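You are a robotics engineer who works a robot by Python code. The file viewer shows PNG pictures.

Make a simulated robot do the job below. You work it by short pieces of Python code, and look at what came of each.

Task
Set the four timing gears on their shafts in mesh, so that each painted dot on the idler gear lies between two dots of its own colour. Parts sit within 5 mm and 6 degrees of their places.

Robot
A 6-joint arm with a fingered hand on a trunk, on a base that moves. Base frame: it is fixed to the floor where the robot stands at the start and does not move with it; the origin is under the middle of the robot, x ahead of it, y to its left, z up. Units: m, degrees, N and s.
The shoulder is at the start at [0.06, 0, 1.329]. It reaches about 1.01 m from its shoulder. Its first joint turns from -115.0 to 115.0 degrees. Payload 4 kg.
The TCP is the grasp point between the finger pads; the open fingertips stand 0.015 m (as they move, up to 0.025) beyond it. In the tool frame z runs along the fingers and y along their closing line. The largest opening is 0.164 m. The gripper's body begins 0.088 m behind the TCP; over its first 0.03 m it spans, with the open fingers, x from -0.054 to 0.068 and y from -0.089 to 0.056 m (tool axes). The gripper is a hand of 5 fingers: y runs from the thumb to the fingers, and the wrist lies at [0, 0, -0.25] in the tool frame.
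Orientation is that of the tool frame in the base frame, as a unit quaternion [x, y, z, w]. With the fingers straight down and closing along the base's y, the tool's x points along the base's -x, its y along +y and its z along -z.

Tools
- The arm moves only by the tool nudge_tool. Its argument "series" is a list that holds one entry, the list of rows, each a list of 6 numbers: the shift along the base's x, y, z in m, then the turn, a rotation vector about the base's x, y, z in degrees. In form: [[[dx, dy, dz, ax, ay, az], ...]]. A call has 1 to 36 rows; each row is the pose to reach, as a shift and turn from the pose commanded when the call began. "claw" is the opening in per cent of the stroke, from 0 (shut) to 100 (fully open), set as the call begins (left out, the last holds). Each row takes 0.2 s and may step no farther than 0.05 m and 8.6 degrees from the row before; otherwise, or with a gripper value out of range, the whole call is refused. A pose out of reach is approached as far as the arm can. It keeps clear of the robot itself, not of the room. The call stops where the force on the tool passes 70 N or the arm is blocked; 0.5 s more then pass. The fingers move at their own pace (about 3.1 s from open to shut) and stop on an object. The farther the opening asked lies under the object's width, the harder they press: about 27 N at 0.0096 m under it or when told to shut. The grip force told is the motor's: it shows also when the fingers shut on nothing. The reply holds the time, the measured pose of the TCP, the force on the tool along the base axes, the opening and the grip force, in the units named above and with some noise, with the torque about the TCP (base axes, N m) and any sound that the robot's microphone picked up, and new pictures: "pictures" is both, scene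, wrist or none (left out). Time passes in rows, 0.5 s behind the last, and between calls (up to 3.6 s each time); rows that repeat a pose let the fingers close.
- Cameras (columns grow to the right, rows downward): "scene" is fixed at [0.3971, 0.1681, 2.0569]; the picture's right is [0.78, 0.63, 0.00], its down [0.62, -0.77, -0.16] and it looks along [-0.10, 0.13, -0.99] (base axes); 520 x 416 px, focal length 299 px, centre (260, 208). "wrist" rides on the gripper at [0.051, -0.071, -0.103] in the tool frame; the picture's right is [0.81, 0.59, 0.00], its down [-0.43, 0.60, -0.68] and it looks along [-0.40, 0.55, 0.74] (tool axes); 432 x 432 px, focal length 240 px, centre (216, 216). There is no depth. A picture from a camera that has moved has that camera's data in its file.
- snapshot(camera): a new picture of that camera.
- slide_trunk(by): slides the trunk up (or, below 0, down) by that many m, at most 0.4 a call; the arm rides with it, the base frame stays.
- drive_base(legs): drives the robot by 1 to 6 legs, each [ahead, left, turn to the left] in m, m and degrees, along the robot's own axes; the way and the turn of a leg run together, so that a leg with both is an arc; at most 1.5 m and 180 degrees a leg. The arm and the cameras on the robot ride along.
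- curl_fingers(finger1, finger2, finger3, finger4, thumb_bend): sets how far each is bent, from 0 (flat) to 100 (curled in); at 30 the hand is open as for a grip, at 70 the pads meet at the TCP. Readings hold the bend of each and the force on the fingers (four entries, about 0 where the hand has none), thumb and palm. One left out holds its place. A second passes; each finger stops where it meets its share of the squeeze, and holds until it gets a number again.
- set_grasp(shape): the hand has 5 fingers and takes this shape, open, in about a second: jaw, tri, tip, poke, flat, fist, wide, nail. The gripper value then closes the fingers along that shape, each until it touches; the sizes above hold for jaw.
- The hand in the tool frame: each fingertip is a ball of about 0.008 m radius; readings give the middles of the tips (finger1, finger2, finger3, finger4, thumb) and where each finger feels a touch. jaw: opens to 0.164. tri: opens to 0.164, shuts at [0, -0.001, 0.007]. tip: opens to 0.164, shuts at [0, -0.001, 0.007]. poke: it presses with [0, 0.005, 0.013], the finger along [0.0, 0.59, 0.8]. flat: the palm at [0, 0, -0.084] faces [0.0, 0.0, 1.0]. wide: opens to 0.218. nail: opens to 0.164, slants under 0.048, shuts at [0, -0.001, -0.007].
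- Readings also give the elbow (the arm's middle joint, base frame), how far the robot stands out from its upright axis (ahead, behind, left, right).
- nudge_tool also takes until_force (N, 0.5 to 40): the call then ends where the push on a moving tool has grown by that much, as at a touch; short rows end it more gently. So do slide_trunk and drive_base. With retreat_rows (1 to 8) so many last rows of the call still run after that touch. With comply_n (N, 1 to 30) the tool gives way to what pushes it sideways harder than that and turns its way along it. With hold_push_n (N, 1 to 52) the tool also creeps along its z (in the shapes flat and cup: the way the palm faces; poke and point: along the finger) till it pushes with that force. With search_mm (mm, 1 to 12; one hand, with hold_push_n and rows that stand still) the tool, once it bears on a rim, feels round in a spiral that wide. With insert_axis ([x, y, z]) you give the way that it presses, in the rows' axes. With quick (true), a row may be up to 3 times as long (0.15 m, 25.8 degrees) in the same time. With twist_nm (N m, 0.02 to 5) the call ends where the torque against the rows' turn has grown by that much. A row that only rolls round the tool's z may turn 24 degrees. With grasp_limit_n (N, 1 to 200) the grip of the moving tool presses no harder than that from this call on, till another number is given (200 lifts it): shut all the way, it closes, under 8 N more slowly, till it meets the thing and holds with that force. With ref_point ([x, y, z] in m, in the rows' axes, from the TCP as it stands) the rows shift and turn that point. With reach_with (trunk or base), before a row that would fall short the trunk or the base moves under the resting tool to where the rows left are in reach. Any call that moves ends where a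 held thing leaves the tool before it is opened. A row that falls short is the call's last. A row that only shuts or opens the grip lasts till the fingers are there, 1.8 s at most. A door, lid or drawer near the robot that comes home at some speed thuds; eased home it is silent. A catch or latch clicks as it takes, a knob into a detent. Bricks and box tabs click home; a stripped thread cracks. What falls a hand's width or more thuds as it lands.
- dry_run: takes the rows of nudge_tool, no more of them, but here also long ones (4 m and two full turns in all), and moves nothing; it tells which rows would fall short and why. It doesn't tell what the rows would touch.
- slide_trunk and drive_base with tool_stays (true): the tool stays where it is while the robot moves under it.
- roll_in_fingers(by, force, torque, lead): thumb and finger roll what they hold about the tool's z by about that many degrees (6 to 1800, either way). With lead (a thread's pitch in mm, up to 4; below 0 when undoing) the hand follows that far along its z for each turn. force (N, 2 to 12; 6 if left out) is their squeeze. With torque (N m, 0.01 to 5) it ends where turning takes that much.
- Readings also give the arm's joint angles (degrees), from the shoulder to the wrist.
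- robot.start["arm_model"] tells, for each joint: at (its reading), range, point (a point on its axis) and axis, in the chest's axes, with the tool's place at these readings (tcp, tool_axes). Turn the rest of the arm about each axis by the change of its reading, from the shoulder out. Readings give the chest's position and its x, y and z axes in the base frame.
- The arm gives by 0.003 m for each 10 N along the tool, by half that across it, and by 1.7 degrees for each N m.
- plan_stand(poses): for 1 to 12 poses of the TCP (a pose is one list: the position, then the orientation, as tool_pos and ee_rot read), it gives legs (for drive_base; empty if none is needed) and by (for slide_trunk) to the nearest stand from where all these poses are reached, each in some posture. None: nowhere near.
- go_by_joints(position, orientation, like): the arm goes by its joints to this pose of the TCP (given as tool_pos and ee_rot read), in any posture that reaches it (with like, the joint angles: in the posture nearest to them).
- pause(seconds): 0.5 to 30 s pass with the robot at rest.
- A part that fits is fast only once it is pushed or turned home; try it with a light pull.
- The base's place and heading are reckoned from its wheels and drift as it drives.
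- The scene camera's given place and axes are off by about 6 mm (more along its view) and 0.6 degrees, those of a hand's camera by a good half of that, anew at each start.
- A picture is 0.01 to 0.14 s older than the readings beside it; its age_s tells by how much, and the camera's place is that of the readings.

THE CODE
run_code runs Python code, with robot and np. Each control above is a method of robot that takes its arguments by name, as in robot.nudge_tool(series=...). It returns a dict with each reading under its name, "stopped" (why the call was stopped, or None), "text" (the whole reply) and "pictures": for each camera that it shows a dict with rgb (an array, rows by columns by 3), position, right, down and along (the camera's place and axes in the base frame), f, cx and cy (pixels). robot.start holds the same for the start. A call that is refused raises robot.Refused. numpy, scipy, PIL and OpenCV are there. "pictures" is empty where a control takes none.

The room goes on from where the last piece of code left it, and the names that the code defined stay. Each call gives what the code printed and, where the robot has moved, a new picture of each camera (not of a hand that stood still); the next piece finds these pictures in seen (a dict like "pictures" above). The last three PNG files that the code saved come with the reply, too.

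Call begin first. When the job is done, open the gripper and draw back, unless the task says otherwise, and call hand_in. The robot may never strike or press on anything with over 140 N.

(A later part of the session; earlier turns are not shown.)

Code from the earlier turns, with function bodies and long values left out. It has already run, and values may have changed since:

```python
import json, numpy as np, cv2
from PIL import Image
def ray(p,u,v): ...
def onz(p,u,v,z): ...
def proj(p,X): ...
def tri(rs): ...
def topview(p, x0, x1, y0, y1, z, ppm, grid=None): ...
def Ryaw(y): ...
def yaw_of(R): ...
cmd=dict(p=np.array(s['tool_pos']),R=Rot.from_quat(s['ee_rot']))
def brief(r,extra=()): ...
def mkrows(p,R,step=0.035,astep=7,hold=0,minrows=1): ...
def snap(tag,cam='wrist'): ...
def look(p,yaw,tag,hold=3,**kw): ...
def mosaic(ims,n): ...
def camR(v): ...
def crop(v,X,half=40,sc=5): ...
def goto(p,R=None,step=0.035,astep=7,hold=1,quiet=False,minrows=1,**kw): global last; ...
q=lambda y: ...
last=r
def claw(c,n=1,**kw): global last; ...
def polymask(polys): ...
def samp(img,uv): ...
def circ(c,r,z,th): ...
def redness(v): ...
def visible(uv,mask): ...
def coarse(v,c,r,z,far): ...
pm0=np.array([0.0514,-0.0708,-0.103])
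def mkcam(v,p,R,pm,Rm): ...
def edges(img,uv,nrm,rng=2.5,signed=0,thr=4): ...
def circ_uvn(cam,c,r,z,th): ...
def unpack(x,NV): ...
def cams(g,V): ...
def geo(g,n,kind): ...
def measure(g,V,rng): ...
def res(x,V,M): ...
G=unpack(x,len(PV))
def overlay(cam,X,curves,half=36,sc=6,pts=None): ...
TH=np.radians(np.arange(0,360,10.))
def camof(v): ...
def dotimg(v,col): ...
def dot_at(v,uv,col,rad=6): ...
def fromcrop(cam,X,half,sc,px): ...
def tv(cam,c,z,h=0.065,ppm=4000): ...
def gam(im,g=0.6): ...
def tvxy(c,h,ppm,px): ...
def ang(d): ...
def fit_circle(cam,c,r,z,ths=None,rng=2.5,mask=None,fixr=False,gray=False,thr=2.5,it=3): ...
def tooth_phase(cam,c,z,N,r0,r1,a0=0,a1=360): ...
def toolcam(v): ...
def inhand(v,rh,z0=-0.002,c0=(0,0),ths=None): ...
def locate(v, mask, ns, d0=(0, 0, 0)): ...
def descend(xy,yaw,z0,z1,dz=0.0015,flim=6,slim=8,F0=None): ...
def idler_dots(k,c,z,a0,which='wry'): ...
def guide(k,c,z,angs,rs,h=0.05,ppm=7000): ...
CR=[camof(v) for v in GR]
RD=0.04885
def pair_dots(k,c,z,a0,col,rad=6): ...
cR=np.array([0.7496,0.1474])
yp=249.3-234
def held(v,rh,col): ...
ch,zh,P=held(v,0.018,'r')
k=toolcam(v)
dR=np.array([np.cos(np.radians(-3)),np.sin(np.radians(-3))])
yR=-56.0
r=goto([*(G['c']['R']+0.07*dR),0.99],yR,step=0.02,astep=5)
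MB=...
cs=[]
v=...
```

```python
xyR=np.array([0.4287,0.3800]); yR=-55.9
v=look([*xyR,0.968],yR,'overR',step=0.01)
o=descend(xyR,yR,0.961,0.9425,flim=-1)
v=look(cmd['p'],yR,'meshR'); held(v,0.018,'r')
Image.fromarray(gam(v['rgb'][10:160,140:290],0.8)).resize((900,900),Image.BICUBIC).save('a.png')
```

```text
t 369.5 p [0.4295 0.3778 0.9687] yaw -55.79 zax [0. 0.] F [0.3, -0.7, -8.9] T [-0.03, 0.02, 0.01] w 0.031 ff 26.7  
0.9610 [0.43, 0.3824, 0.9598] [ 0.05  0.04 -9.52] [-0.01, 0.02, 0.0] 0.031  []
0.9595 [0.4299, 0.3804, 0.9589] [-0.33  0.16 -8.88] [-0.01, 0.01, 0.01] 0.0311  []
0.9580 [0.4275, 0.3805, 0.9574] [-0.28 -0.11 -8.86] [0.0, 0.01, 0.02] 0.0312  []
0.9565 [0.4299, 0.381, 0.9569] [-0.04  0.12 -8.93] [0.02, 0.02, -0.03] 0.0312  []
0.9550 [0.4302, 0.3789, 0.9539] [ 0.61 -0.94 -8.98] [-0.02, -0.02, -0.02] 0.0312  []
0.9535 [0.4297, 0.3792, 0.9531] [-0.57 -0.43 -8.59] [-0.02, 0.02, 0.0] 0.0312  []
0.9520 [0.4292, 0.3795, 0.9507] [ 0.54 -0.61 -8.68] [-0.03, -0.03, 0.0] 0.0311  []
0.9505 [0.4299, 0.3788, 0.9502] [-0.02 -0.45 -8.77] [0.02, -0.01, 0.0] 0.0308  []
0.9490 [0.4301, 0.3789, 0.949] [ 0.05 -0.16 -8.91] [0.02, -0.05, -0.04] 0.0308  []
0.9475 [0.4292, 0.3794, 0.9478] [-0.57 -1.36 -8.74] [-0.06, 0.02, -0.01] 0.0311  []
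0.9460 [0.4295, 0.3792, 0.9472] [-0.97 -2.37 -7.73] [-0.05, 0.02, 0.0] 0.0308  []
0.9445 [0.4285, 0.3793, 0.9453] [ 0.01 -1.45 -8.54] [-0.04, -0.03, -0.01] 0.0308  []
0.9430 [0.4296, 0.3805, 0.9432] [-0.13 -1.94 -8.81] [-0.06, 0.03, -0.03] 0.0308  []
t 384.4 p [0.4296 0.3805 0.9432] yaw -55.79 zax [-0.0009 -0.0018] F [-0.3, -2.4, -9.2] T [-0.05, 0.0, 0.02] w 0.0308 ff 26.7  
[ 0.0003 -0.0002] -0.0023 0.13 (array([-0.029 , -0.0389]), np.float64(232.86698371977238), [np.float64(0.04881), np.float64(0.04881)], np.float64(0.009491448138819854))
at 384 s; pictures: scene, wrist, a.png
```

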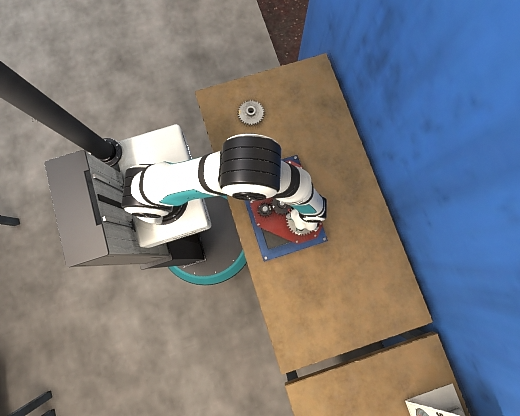

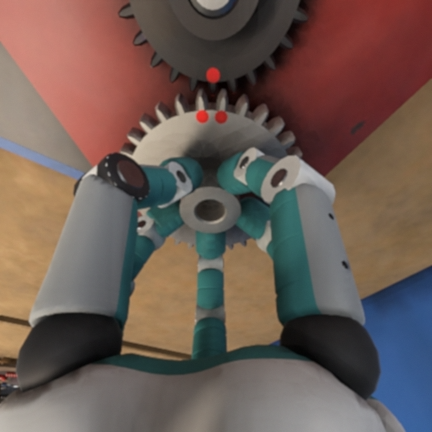

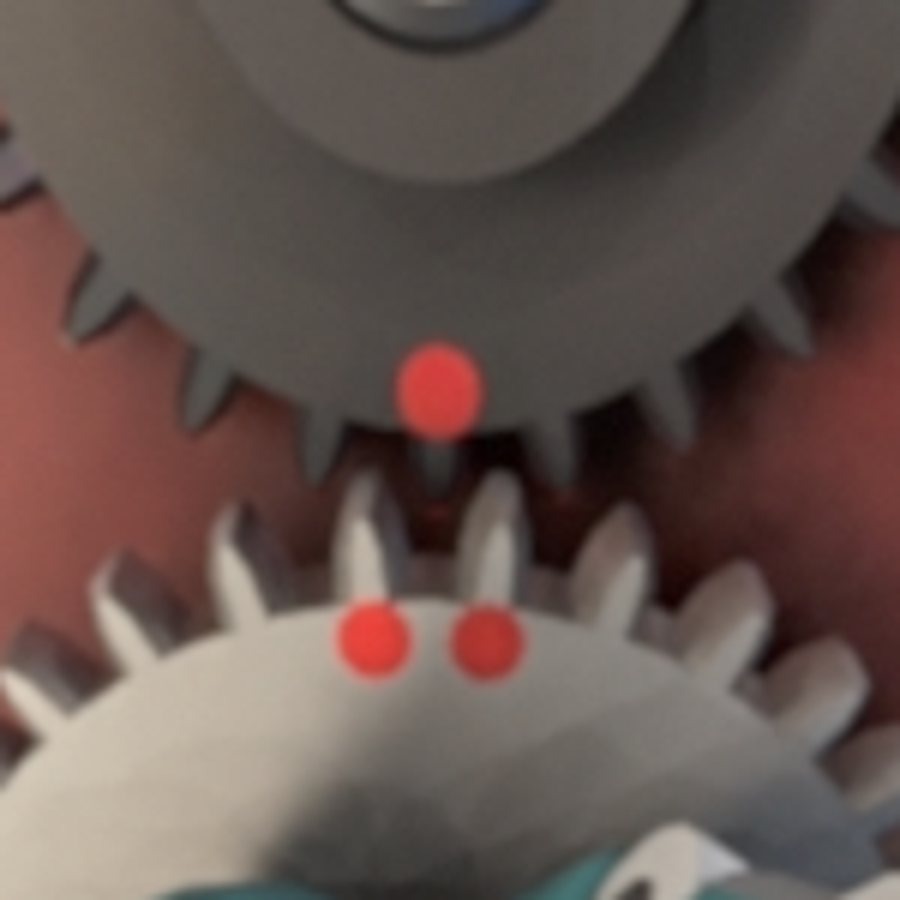

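```python
xyR=np.array([0.4287,0.3795])
o=descend(xyR,yR,0.9415,0.917,flim=1.5)
v=look(cmd['p'],yR,'seatR')
Image.fromarray(gam(v['rgb'][60:250,115:305],0.8)).resize((950,950),Image.BICUBIC).save('a.png')
```

```text
0.9415 [0.4301, 0.38, 0.9418] [ 0.25 -1.34 -8.59] [-0.05, 0.01, -0.02] 0.0308  []
0.9400 [0.43, 0.38, 0.9418] [ 0.6  -1.08 -8.32] [-0.03, 0.0, 0.01] 0.0308  []
0.9385 [0.4299, 0.3795, 0.939] [ 0.   -2.26 -8.58] [-0.04, 0.02, -0.02] 0.0308  []
0.9370 [0.4286, 0.3798, 0.9369] [ 0.1  -1.51 -8.44] [0.01, 0.01, 0.04] 0.0308  []
0.9355 [0.4296, 0.3796, 0.9356] [ 0.93 -0.82 -8.76] [-0.04, 0.0, -0.02] 0.0308  []
0.9340 [0.4305, 0.3802, 0.935] [ 0.04 -2.22 -8.58] [-0.02, 0.0, -0.03] 0.0308  []
0.9325 [0.4303, 0.3789, 0.931] [-0.4  -0.1  -8.73] [-0.02, 0.0, 0.01] 0.0311  []
0.9310 [0.4297, 0.3789, 0.9305] [-0.01  0.19 -8.46] [0.0, 0.02, -0.02] 0.0311  []
0.9295 [0.4296, 0.3789, 0.9304] [ 0.32  0.15 -8.69] [0.0, -0.02, 0.0] 0.031  []
0.9280 [0.4287, 0.3785, 0.9284] [ 0.48  0.18 -8.93] [-0.02, -0.01, -0.02] 0.031  []
0.9265 [0.4299, 0.3789, 0.9253] [ 0.36  0.61 -8.3 ] [0.02, 0.03, -0.03] 0.0309  []
0.9250 [0.4294, 0.3792, 0.9255] [ 0.83 -0.17 -5.49] [-0.02, 0.04, 0.0] 0.0312  []
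0.9235 [0.4295, 0.3793, 0.9253] [ 1.77 -0.21 -3.31] [-0.03, 0.04, 0.01] 0.0311  []
0.9220 [0.4295, 0.3793, 0.9251] [ 1.36 -0.64  2.53] [-0.04, 0.04, 0.0] 0.0311  []
t 401.1 p [0.4295 0.3793 0.9251] yaw -55.79 zax [-0.0027 -0.0008] F [2.0, -0.7, 4.0] T [-0.03, 0.03, 0.0] w 0.031 ff 26.7
at 401 s; pictures: scene, wrist, a.png
```

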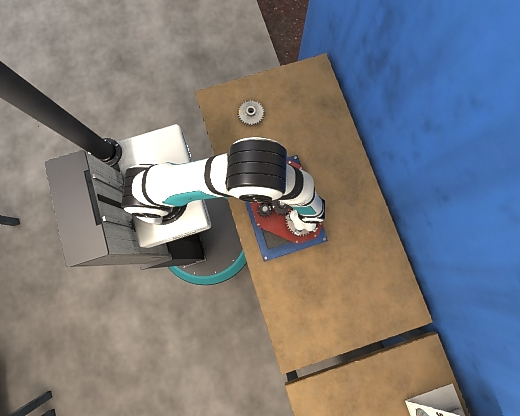

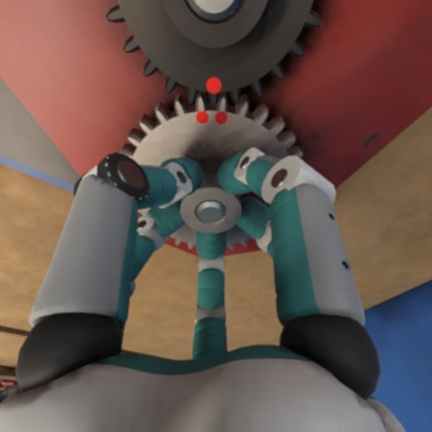

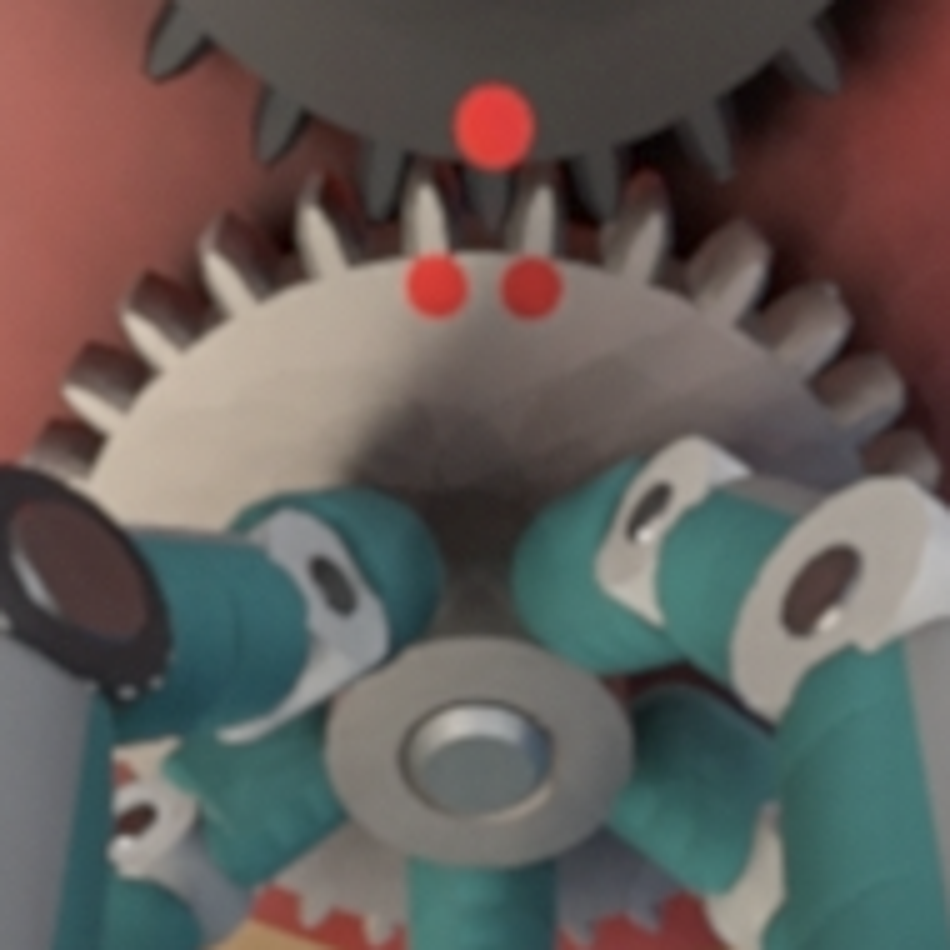

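```python
r=goto([*xyR,0.9232],yR,hold=2)
r=claw(29,8); brief(r,('finger forces',))
r=goto([*xyR,0.975],yR,step=0.01)
r=goto([0.40,0.385,1.02],yR,claw=100,hold=8,pictures='wrist'); a=r['pictures']['wrist']['rgb']
cY=np.array([-0.0249,0.6248])
r=goto([*cY,1.02],-18)
GY=[look([*cY,0.925],80,'y'),look([*cY,0.925],-17,'y')]
CY=[camof(v) for v in GY]
for k in CY:
    o=fit_circle(k,cY,0.020,0.866); print(o,pair_dots(k,o[0],0.8488,217,'y',5.5))
Image.fromarray(mosaic([tv(k,cY,0.8485,0.07,4000) for k in CY]+[tv(k,cY,0.866,0.07,4000) for k in CY],2)).save('b.png')
Image.fromarray(a).save('a.png')
```

```text
t 402.2 p [0.4296 0.3794 0.9252] yaw -55.79 zax [-0.0027 -0.0008] F [-0.1, -1.5, 0.9] T [-0.03, 0.07, -0.01] w 0.031 ff 26.7  
t 405.3 p [0.4299 0.3793 0.9255] yaw -55.79 zax [0. 0.] F [0.7, 0.1, -0.5] T [-0.02, 0.0, 0.0] w 0.0488 ff 0.1  
   finger forces [0.0, 0.1, 0.0, 0.1, 0.0, 0.0]
t 407.0 p [0.4288 0.3784 0.9759] yaw -55.79 zax [0. 0.] F [-0.9, 0.1, -0.1] T [-0.02, -0.01, -0.01] w 0.0488 ff 0.0  
t 409.3 p [0.4009 0.3836 1.0223] yaw -55.79 zax [0. 0.] F [-0.7, -0.5, 0.6] T [0.0, -0.03, -0.02] w 0.1631 ff 0.1  
t 412.8 p [-0.0254  0.6247  1.0221] yaw -18.06 zax [-0.0039  0.0006] F [0.3, 0.0, 0.3] T [0.03, 0.04, -0.02] w 0.1633 ff 0.1  
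t 417.1 p [-0.0231  0.6254  0.9247] yaw 79.86 zax [-0.0015 -0.0013] F [-0.8, -0.1, -0.4] T [0.01, 0.01, 0.01] w 0.1633 ff 0.3  
t 420.5 p [-0.0231  0.6258  0.9256] yaw -17.14 zax [-0.0023 -0.0017] F [1.0, 0.1, -0.8] T [0.01, 0.02, -0.01] w 0.1633 ff 0.1  
(array([-0.0255,  0.6257]), np.float64(0.020091512662885138), np.float64(0.07191121959547786), np.int64(60)) (array([-0.064 ,  0.5959]), np.float64(217.64918092379173), [np.float64(0.04891), np.float64(0.04897)], np.float64(0.009631158112434906))
(array([-0.0251,  0.6249]), np.float64(0.02006603238117051), np.float64(0.057987022265582056), np.int64(59)) (array([-0.0638,  0.5954]), np.float64(217.32045082097076), [np.float64(0.04892), np.float64(0.04891)], np.float64(0.009583873178866446))
at 421 s; pictures: scene, wrist, b.png, a.png
```

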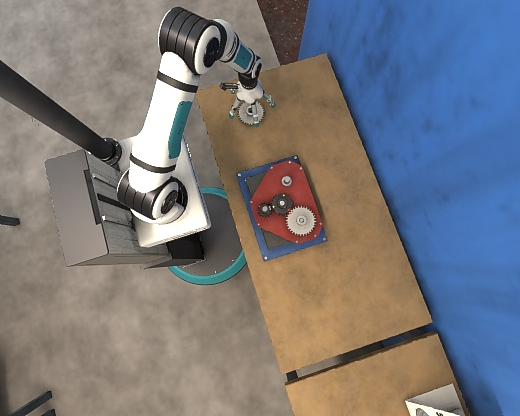

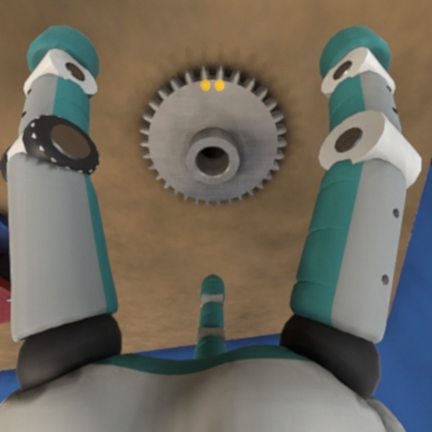

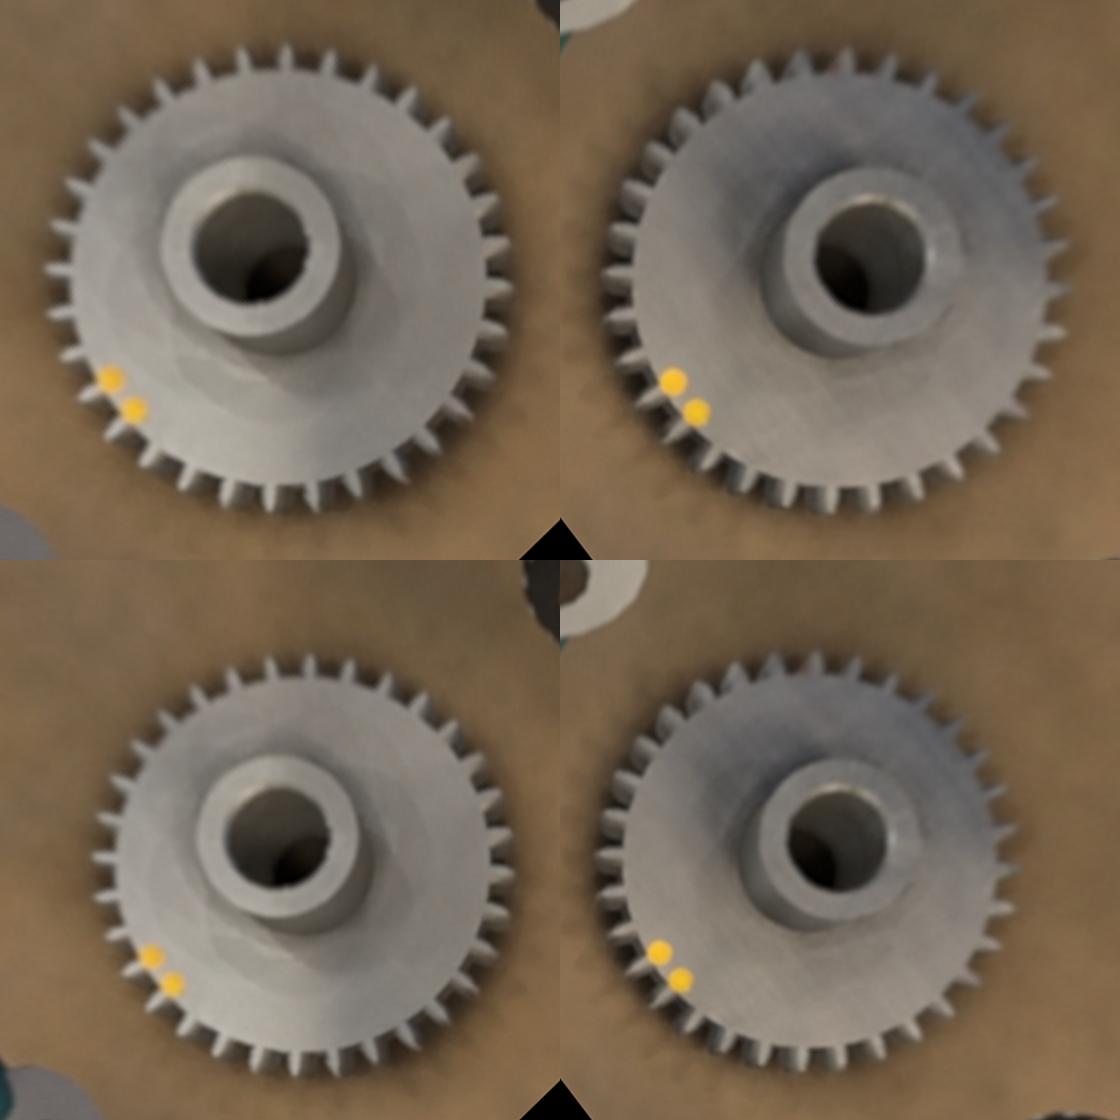

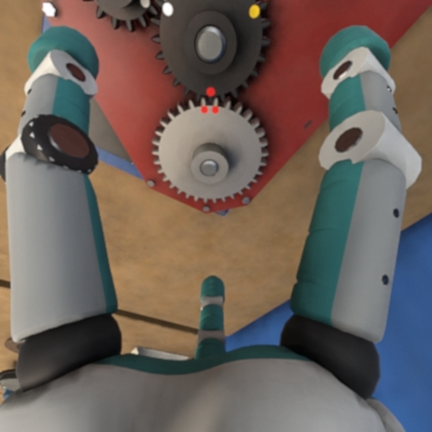

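```python
cY=np.array([-0.0252,0.6250]); yp=217.5-234
r=goto([*cY,0.895],yp,claw=35,hold=11,step=0.01)
v=look([*cY,0.8705],yp,'preY2',step=0.005); print(last['finger forces']); ch,zh,P=held(v,0.020,'y')
assert np.linalg.norm(ch)<0.003 and -0.006<zh<-0.002
r=claw(0,10); brief(r,('finger forces','mean force'))
v=look([*cY,0.886],yp,'heldY',step=0.004); brief(last,('finger forces','mean force'))
held(v,0.020,'y')
r=robot.pause(seconds=2)
v=look(cmd['p'],yp,'heldY'); ch,zh,P=held(v,0.020,'y'); k=toolcam(v)
Image.fromarray(np.hstack([guide(k,ch,zh,[],[0.020],0.065,5500),guide(k,ch,zh-0.0172,[234],[0.0516],0.065,5500)])).save('a.png')
```

```text
t 423.6 p [-0.0247  0.6247  0.8948] yaw -16.55 zax [0.0042 0.0014] F [-0.4, -0.3, -0.3] T [0.0, -0.04, 0.01] w 0.0569 ff 0.1  
t 425.3 p [-0.0253  0.6242  0.8703] yaw -16.55 zax [0.0042 0.0014] F [0.6, 0.7, 0.4] T [0.01, -0.01, 0.01] w 0.0569 ff 0.1  
[0.0, 0.0, 0.0, 0.1, 0.0, 0.0]
[-0.0002  0.0016] -0.0037 0.10 (array([-0.0291, -0.0377]), np.float64(233.62942879776915), [np.float64(0.04894), np.float64(0.04895)], np.float64(0.009496131180401773))
t 428.9 p [-0.0253  0.623   0.8686] yaw -16.80 zax [0.0043 0.0014] F [0.6, -0.9, 0.4] T [0.07, -0.04, -0.1] w 0.0328 ff 27.4  
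   finger forces [25.6, 25.4, 25.3, 24.2, 24.9, 0.1]
   mean force [0.55, -0.1, 0.07]
t 430.6 p [-0.0248  0.6237  0.8851] yaw -16.44 zax [ 0.004  -0.0006] F [-0.4, 1.1, -8.6] T [0.0, 0.0, 0.01] w 0.0329 ff 26.8  
t 430.6 p [-0.0248  0.6237  0.8851] yaw -16.44 zax [ 0.004  -0.0006] F [-0.4, 1.1, -8.6] T [0.0, 0.0, 0.01] w 0.0329 ff 26.8  
   finger forces [26.8, 26.9, 25.3, 23.9, 24.8, 0.0]
   mean force [-0.22, 0.04, -8.43]
[-0.0004  0.0022] -0.0039 0.19 (array([-0.0281, -0.0382]), np.float64(235.46993881251493), [np.float64(0.04921), np.float64(0.04918)], np.float64(0.009599288382526487))
t 433.6 p [-0.0248  0.6237  0.885 ] yaw -16.44 zax [ 0.004  -0.0006] F [0.0, 0.0, -9.2] T [0.0, -0.03, -0.02] w 0.0332 ff 28.0  
[-0.0001  0.0024] -0.0042 0.17 (array([-0.0287, -0.0375]), np.float64(234.37861699462505), [np.float64(0.04939), np.float64(0.04935)], np.float64(0.009668550079917213))
at 434 s; pictures: scene, wrist, a.png
```

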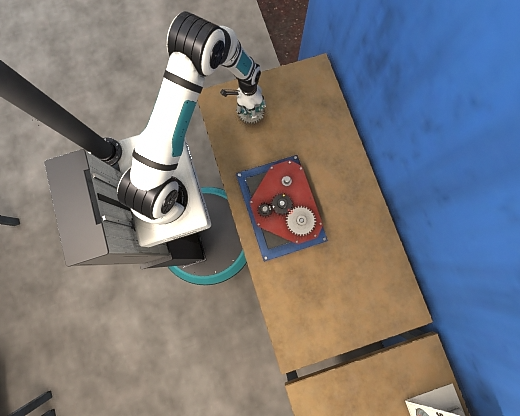

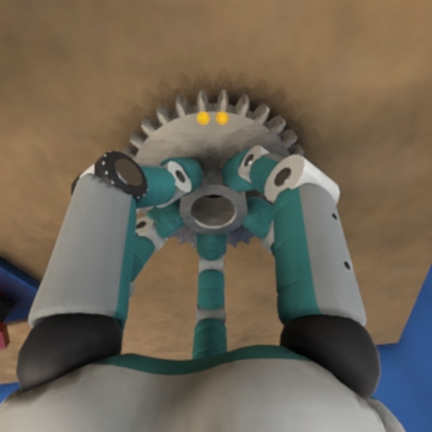

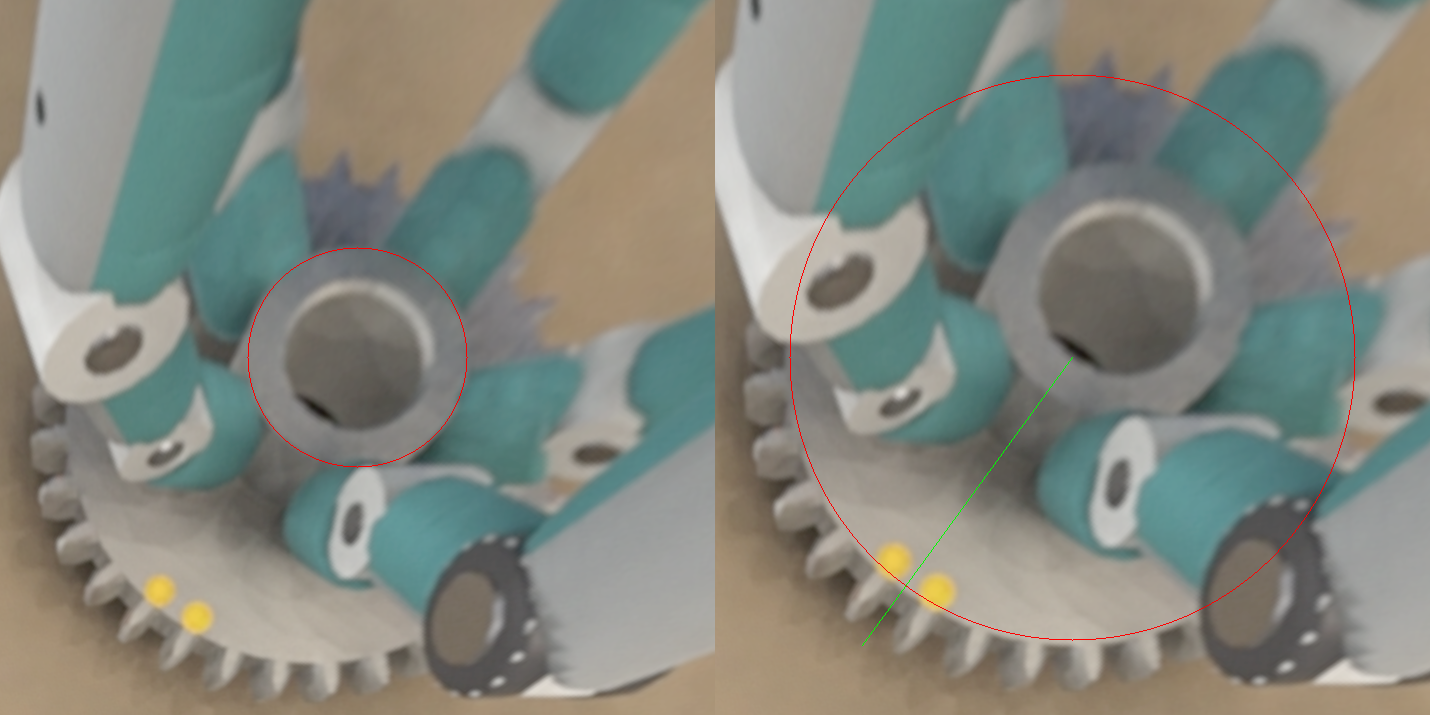

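```python
r=goto([*cY,0.99],yp,step=0.02)
dY=np.array([np.cos(np.radians(117)),np.sin(np.radians(117))])
yY=62.5
r=goto([*(G['c']['Y']+0.07*dY),0.99],yY,step=0.02,astep=5)
cs=[]
for off,z in [(0.07,0.972),(0.062,0.969)]:
    v=look([*(G['c']['Y']+off*dY),z],yY,'hovY',step=0.01)
    d,e,n,cam=locate(v,MB,['Y']); cs.append(cam); print(d,e,n, v['tool_pos']-v['cmdp'], v['position']-(v['cmdp']+v['cmdR'].apply(pm0)))
    held(v,0.020,'y')
Image.fromarray(mosaic([overlay(c_,[*G['c']['Y'],0.905],[circ(*geo(G,'Y',k),TH) for k in 'tc'],45,6) for c_ in cs],2)).save('a.png')
```

```text
t 435.6 p [-0.0233  0.6272  0.9898] yaw -16.44 zax [ 0.004  -0.0006] F [-0.7, -1.0, -8.6] T [-0.03, -0.01, 0.02] w 0.0332 ff 27.1  
t 439.5 p [0.2568 0.5319 0.991 ] yaw 62.16 zax [ 0.0004 -0.0045] F [0.3, 0.1, -8.2] T [0.03, -0.03, 0.01] w 0.0333 ff 26.6  
t 441.0 p [0.2558 0.533  0.9718] yaw 62.58 zax [-0.0007 -0.0027] F [-0.4, 0.2, -9.6] T [-0.02, -0.01, 0.01] w 0.0331 ff 27.1  
[-0.2607 -2.5173  2.4253] 0.17305644498944162 40 [ 0.0004 -0.0007 -0.0002] [ 0.0006 -0.0019  0.0012]
[-0.0003  0.002 ] -0.0039 0.12 (array([-0.0285, -0.038 ]), np.float64(234.8739642293433), [np.float64(0.04919), np.float64(0.04916)], np.float64(0.009607751391037797))
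t 442.3 p [0.2604 0.5252 0.9699] yaw 62.58 zax [-0.0007 -0.0027] F [-0.1, 0.5, -8.3] T [0.02, -0.02, 0.01] w 0.033 ff 26.7  
[ 0.1222 -1.7818  2.2591] 0.11081963342093662 39 [ 0.0013 -0.0013  0.0009] [0.0015 0.     0.001 ]
[-0.0003  0.0021] -0.0040 0.14 (array([-0.0284, -0.038 ]), np.float64(234.9970004187112), [np.float64(0.04925), np.float64(0.04918)], np.float64(0.009619957657586517))
at 442 s; pictures: scene, wrist, a.png
```

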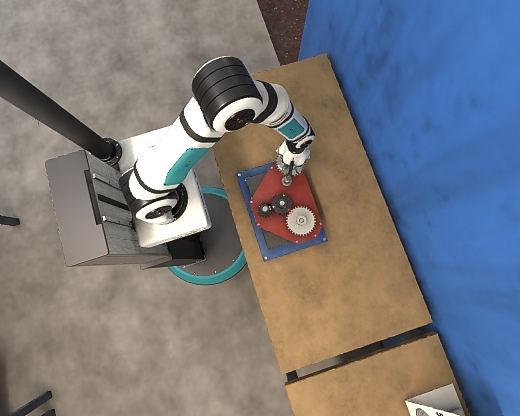

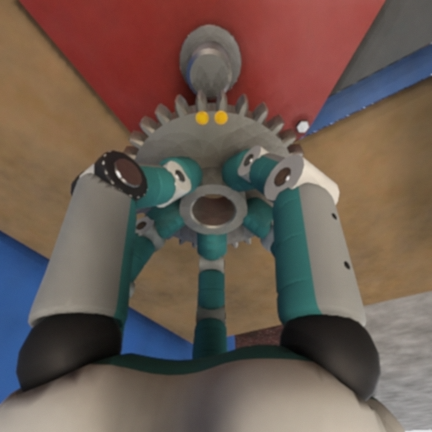

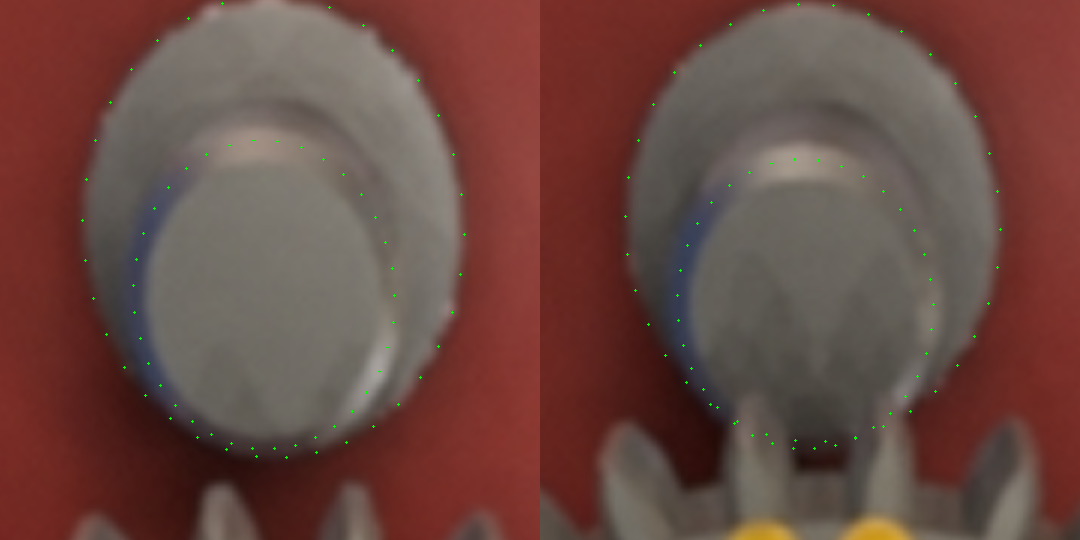

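```python
xyY=np.array([0.2892,0.4719]); yY=61.9
v=look([*xyY,0.969],yY,'overY',step=0.01)
o=descend(xyY,yY,0.961,0.9425,flim=-1)
v=look(cmd['p'],yY,'meshY'); held(v,0.020,'y')
Image.fromarray(gam(v['rgb'][10:160,140:290],0.8)).resize((900,900),Image.BICUBIC).save('a.png')
```

```text
t 444.8 p [0.2899 0.4726 0.9676] yaw 62.26 zax [ 0.0014 -0.0062] F [0.4, 0.1, -9.3] T [0.02, 0.02, -0.02] w 0.033 ff 26.8  
0.9610 [0.2907, 0.471, 0.9598] [-0.11  0.06 -8.77] [-0.04, 0.0, 0.0] 0.0326  []
0.9595 [0.2897, 0.4726, 0.9593] [ 0.21  0.1  -8.57] [-0.02, -0.03, -0.01] 0.0333  []
0.9580 [0.291, 0.473, 0.9579] [-0.18 -0.13 -8.8 ] [-0.01, -0.01, -0.02] 0.0333  []
0.9565 [0.2915, 0.4729, 0.9564] [-0.46 -0.6  -8.36] [-0.05, 0.0, -0.03] 0.0333  []
0.9550 [0.2904, 0.4715, 0.9558] [-1.68 -0.17 -5.71] [-0.04, 0.08, -0.02] 0.0333  []
0.9535 [0.2906, 0.471, 0.9524] [-1.75 -0.29 -8.33] [-0.03, 0.02, 0.04] 0.0334  []
0.9520 [0.2913, 0.4713, 0.9527] [-2.05 -0.84 -7.78] [-0.04, 0.05, -0.02] 0.0334  []
0.9505 [0.2903, 0.4716, 0.9494] [-2.5  -1.32 -7.68] [-0.05, 0.05, 0.0] 0.0334  []
0.9490 [0.2903, 0.472, 0.9499] [-0.85 -1.24 -7.86] [-0.05, 0.03, -0.01] 0.0334  []
0.9475 [0.2907, 0.4711, 0.9491] [-0.79  0.31 -8.38] [-0.02, -0.01, 0.03] 0.0334  []
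0.9460 [0.2887, 0.4718, 0.9469] [ 0.18 -0.42 -8.61] [-0.03, -0.04, 0.0] 0.0334  []
0.9445 [0.2893, 0.4715, 0.9444] [ 0.36  0.33 -8.72] [-0.01, -0.02, 0.02] 0.0333  []
0.9430 [0.2897, 0.472, 0.9453] [-0.17  0.74 -7.96] [0.01, 0.04, -0.02] 0.0329  []
t 460.4 p [0.2897 0.472  0.9453] yaw 62.26 zax [-0.0007 -0.0027] F [-0.5, 0.6, -8.0] T [0.07, -0.01, 0.01] w 0.0329 ff 26.8  
[-0.0005  0.0012] -0.0034 0.12 (array([-0.0284, -0.0386]), np.float64(235.00837754462023), [np.float64(0.04892), np.float64(0.04891)], np.float64(0.009497106753266413))
at 460 s; pictures: scene, wrist, a.png
```

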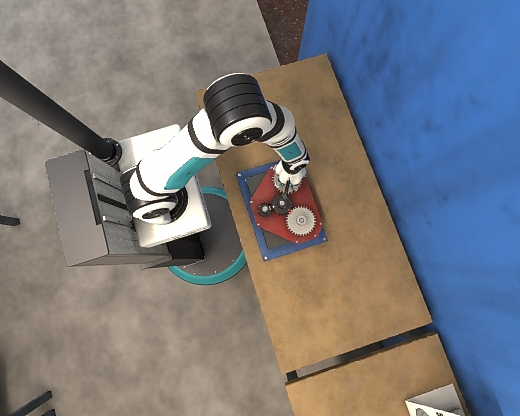

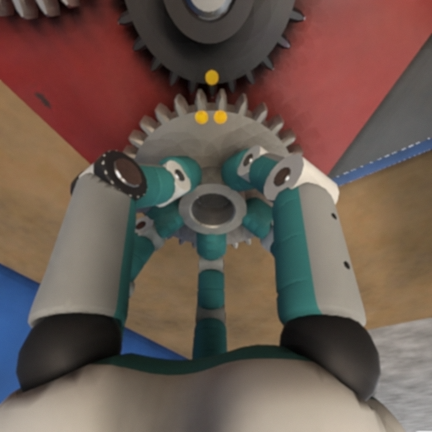

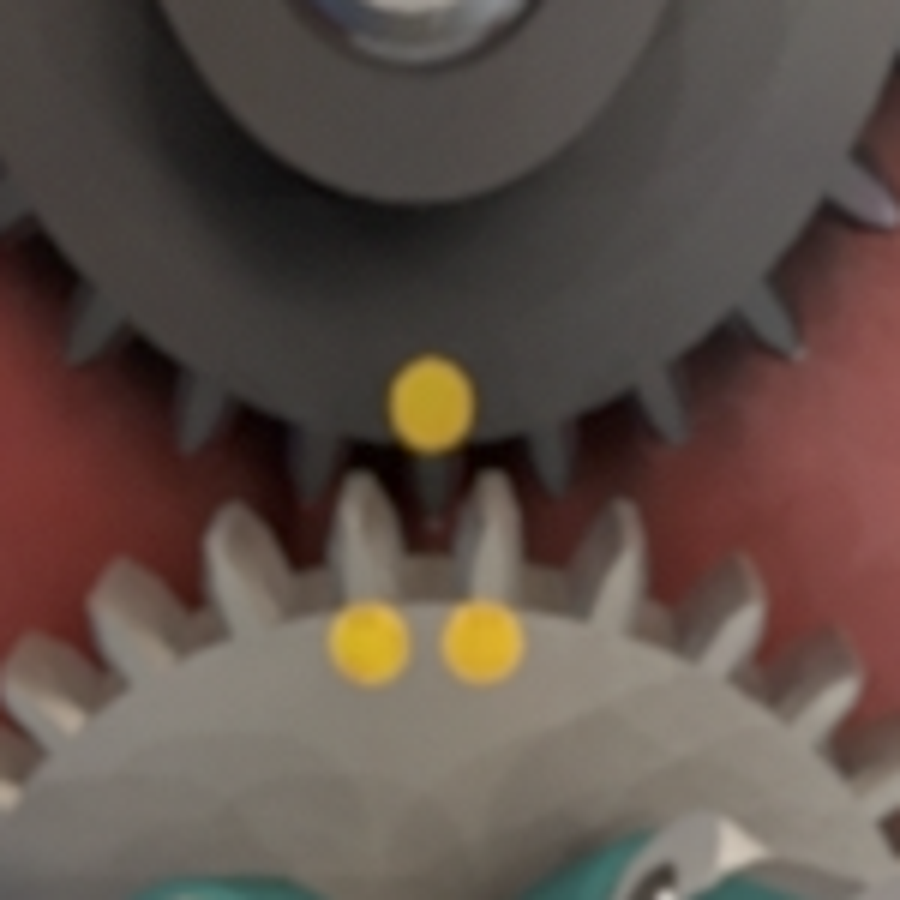

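```python
o=descend(xyY,yY,0.9415,0.917,flim=1.5)
v=look(cmd['p'],yY,'seatY')
Image.fromarray(gam(v['rgb'][60:250,115:305],0.8)).resize((950,950),Image.BICUBIC).save('a.png')
```

```text
0.9415 [0.2895, 0.4711, 0.9416] [ 0.52 -0.17 -8.69] [0.0, -0.03, -0.01] 0.0332  []
0.9400 [0.2899, 0.4722, 0.941] [-0.87  0.06 -8.49] [0.01, -0.03, -0.01] 0.0334  []
0.9385 [0.2891, 0.4704, 0.938] [-2.46 -0.46 -7.87] [0.02, 0.03, -0.04] 0.0334  []
0.9370 [0.2899, 0.4715, 0.9365] [-1.24 -2.02 -7.92] [0.0, 0.02, 0.02] 0.0334  []
0.9355 [0.2904, 0.4711, 0.9372] [-0.61 -0.25 -8.45] [0.01, -0.05, 0.0] 0.0335  []
0.9340 [0.2905, 0.4706, 0.9358] [-1.29  0.45 -7.63] [-0.04, 0.02, -0.03] 0.0337  []
0.9325 [0.2898, 0.4705, 0.9326] [-0.63  1.3  -8.76] [0.04, 0.0, -0.04] 0.0337  []
0.9310 [0.29, 0.4704, 0.9329] [-0.52  1.27 -8.06] [0.05, -0.02, 0.01] 0.0337  []
0.9295 [0.2894, 0.471, 0.9306] [ 0.42  0.19 -9.  ] [0.03, -0.01, -0.02] 0.0337  []
0.9280 [0.2898, 0.4713, 0.9289] [-0.4   0.03 -8.52] [-0.04, 0.02, 0.0] 0.0337  []
0.9265 [0.2908, 0.4717, 0.9261] [-2.22 -0.12 -8.35] [0.0, 0.0, -0.06] 0.0337  []
0.9250 [0.2907, 0.4713, 0.9272] [-3.05 -0.85 -4.59] [0.01, 0.02, 0.02] 0.0339  []
0.9235 [0.2907, 0.4716, 0.927] [-1.47 -2.06 -0.81] [0.02, -0.02, 0.01] 0.0335  []
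0.9220 [0.2908, 0.4716, 0.9269] [-2.87 -1.72  2.04] [0.04, 0.01, 0.01] 0.0339  []
t 477.1 p [0.2908 0.4716 0.9269] yaw 62.16 zax [ 0.0004 -0.0045] F [-3.3, -2.2, 1.6] T [-0.02, 0.04, -0.02] w 0.0339 ff 26.5
at 477 s; pictures: scene, wrist, a.png
```

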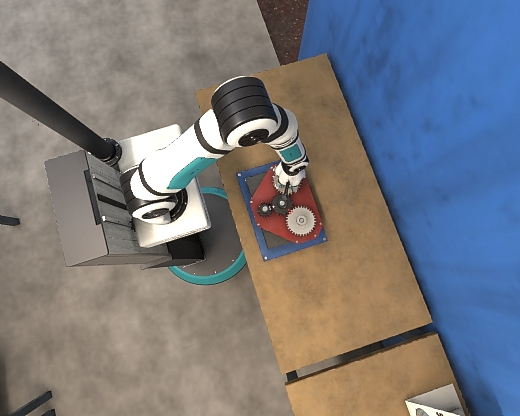

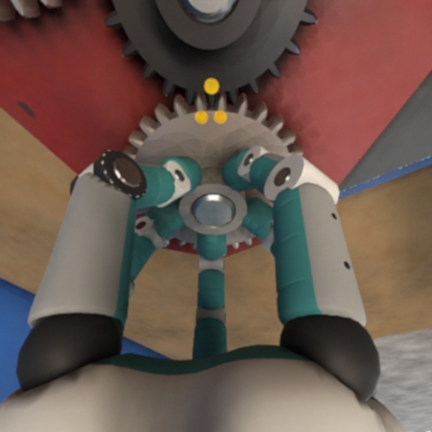

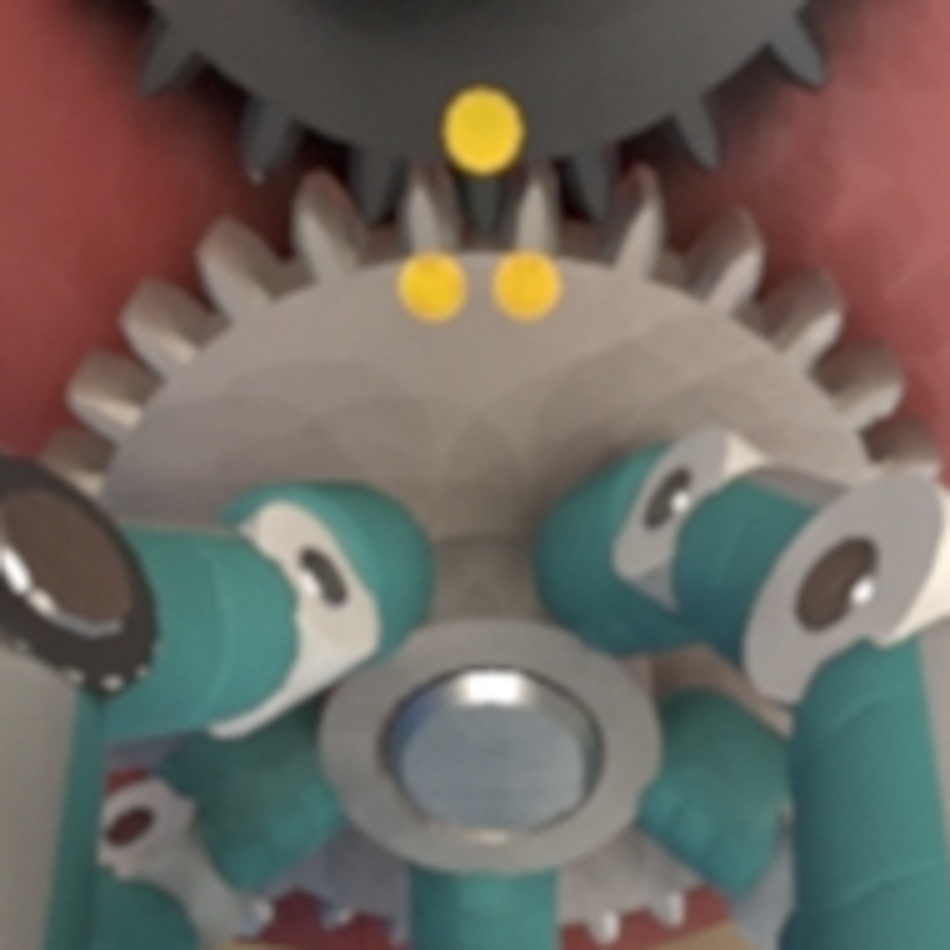

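```python
r=goto([*xyY,0.9232],yY,hold=2)
r=claw(32,8); brief(r,('finger forces',))
r=goto([*xyY,0.98],yY,step=0.01)
r=goto([0.32,0.41,1.03],yY,claw=100,hold=8)
FV=[look([0.325,0.397,1.02],63,'f'),look([0.335,0.385,1.02],-58,'f'),look([0.335,0.385,1.02],-177,'f'),look([0.335,0.385,1.10],-177,'f')]
CF=[camof(v) for v in FV]
Image.fromarray(mosaic([gam(tv(k,G['c']['I'],0.9048,0.075,4500),0.8) for k in CF],2)).save('a.png')
Image.fromarray(mosaic([v['rgb'] for v in FV],2)).resize((1296,1296),Image.BICUBIC).save('b.png')
```

```text
t 478.2 p [0.2907 0.4717 0.927 ] yaw 62.10 zax [ 0.0003 -0.0045] F [-1.1, -2.9, -0.4] T [0.01, 0.02, -0.05] w 0.0334 ff 27.3  
t 481.8 p [0.2906 0.4716 0.9277] yaw 62.16 zax [ 0.0021 -0.0034] F [-0.3, 0.1, -0.3] T [0.01, -0.01, 0.01] w 0.054 ff 0.0  
   finger forces [0.0, 0.0, 0.0, 0.0, 0.0, 0.1]
t 483.7 p [0.2889 0.4714 0.9808] yaw 62.16 zax [ 0.0021 -0.0034] F [-0.1, -0.6, 0.5] T [0.02, -0.02, -0.02] w 0.054 ff 0.1  
t 486.0 p [0.321  0.4114 1.0311] yaw 61.59 zax [-0.0007 -0.0027] F [0.7, -0.8, 0.2] T [-0.01, 0.0, -0.02] w 0.1641 ff 0.0  
t 486.9 p [0.3244 0.3972 1.0223] yaw 62.67 zax [-0.0007 -0.0027] F [-0.7, 0.6, -0.1] T [0.02, 0.0, 0.01] w 0.1641 ff 0.1  
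t 491.2 p [0.3368 0.3854 1.0205] yaw -58.00 zax [-0.0035  0.0019] F [-0.1, -0.4, 0.2] T [0.02, -0.01, 0.0] w 0.1641 ff 0.0  
t 495.5 p [0.335  0.3847 1.0192] yaw -176.91 zax [-0.0019 -0.0041] F [-0.9, -0.9, -0.8] T [-0.02, -0.01, 0.0] w 0.1641 ff 0.1  
t 496.9 p [0.3331 0.3855 1.0996] yaw -176.91 zax [-0.0019 -0.0041] F [0.4, 0.0, 0.2] T [-0.02, 0.01, -0.01] w 0.1641 ff 0.1
at 497 s; pictures: scene, wrist, a.png, b.png
```

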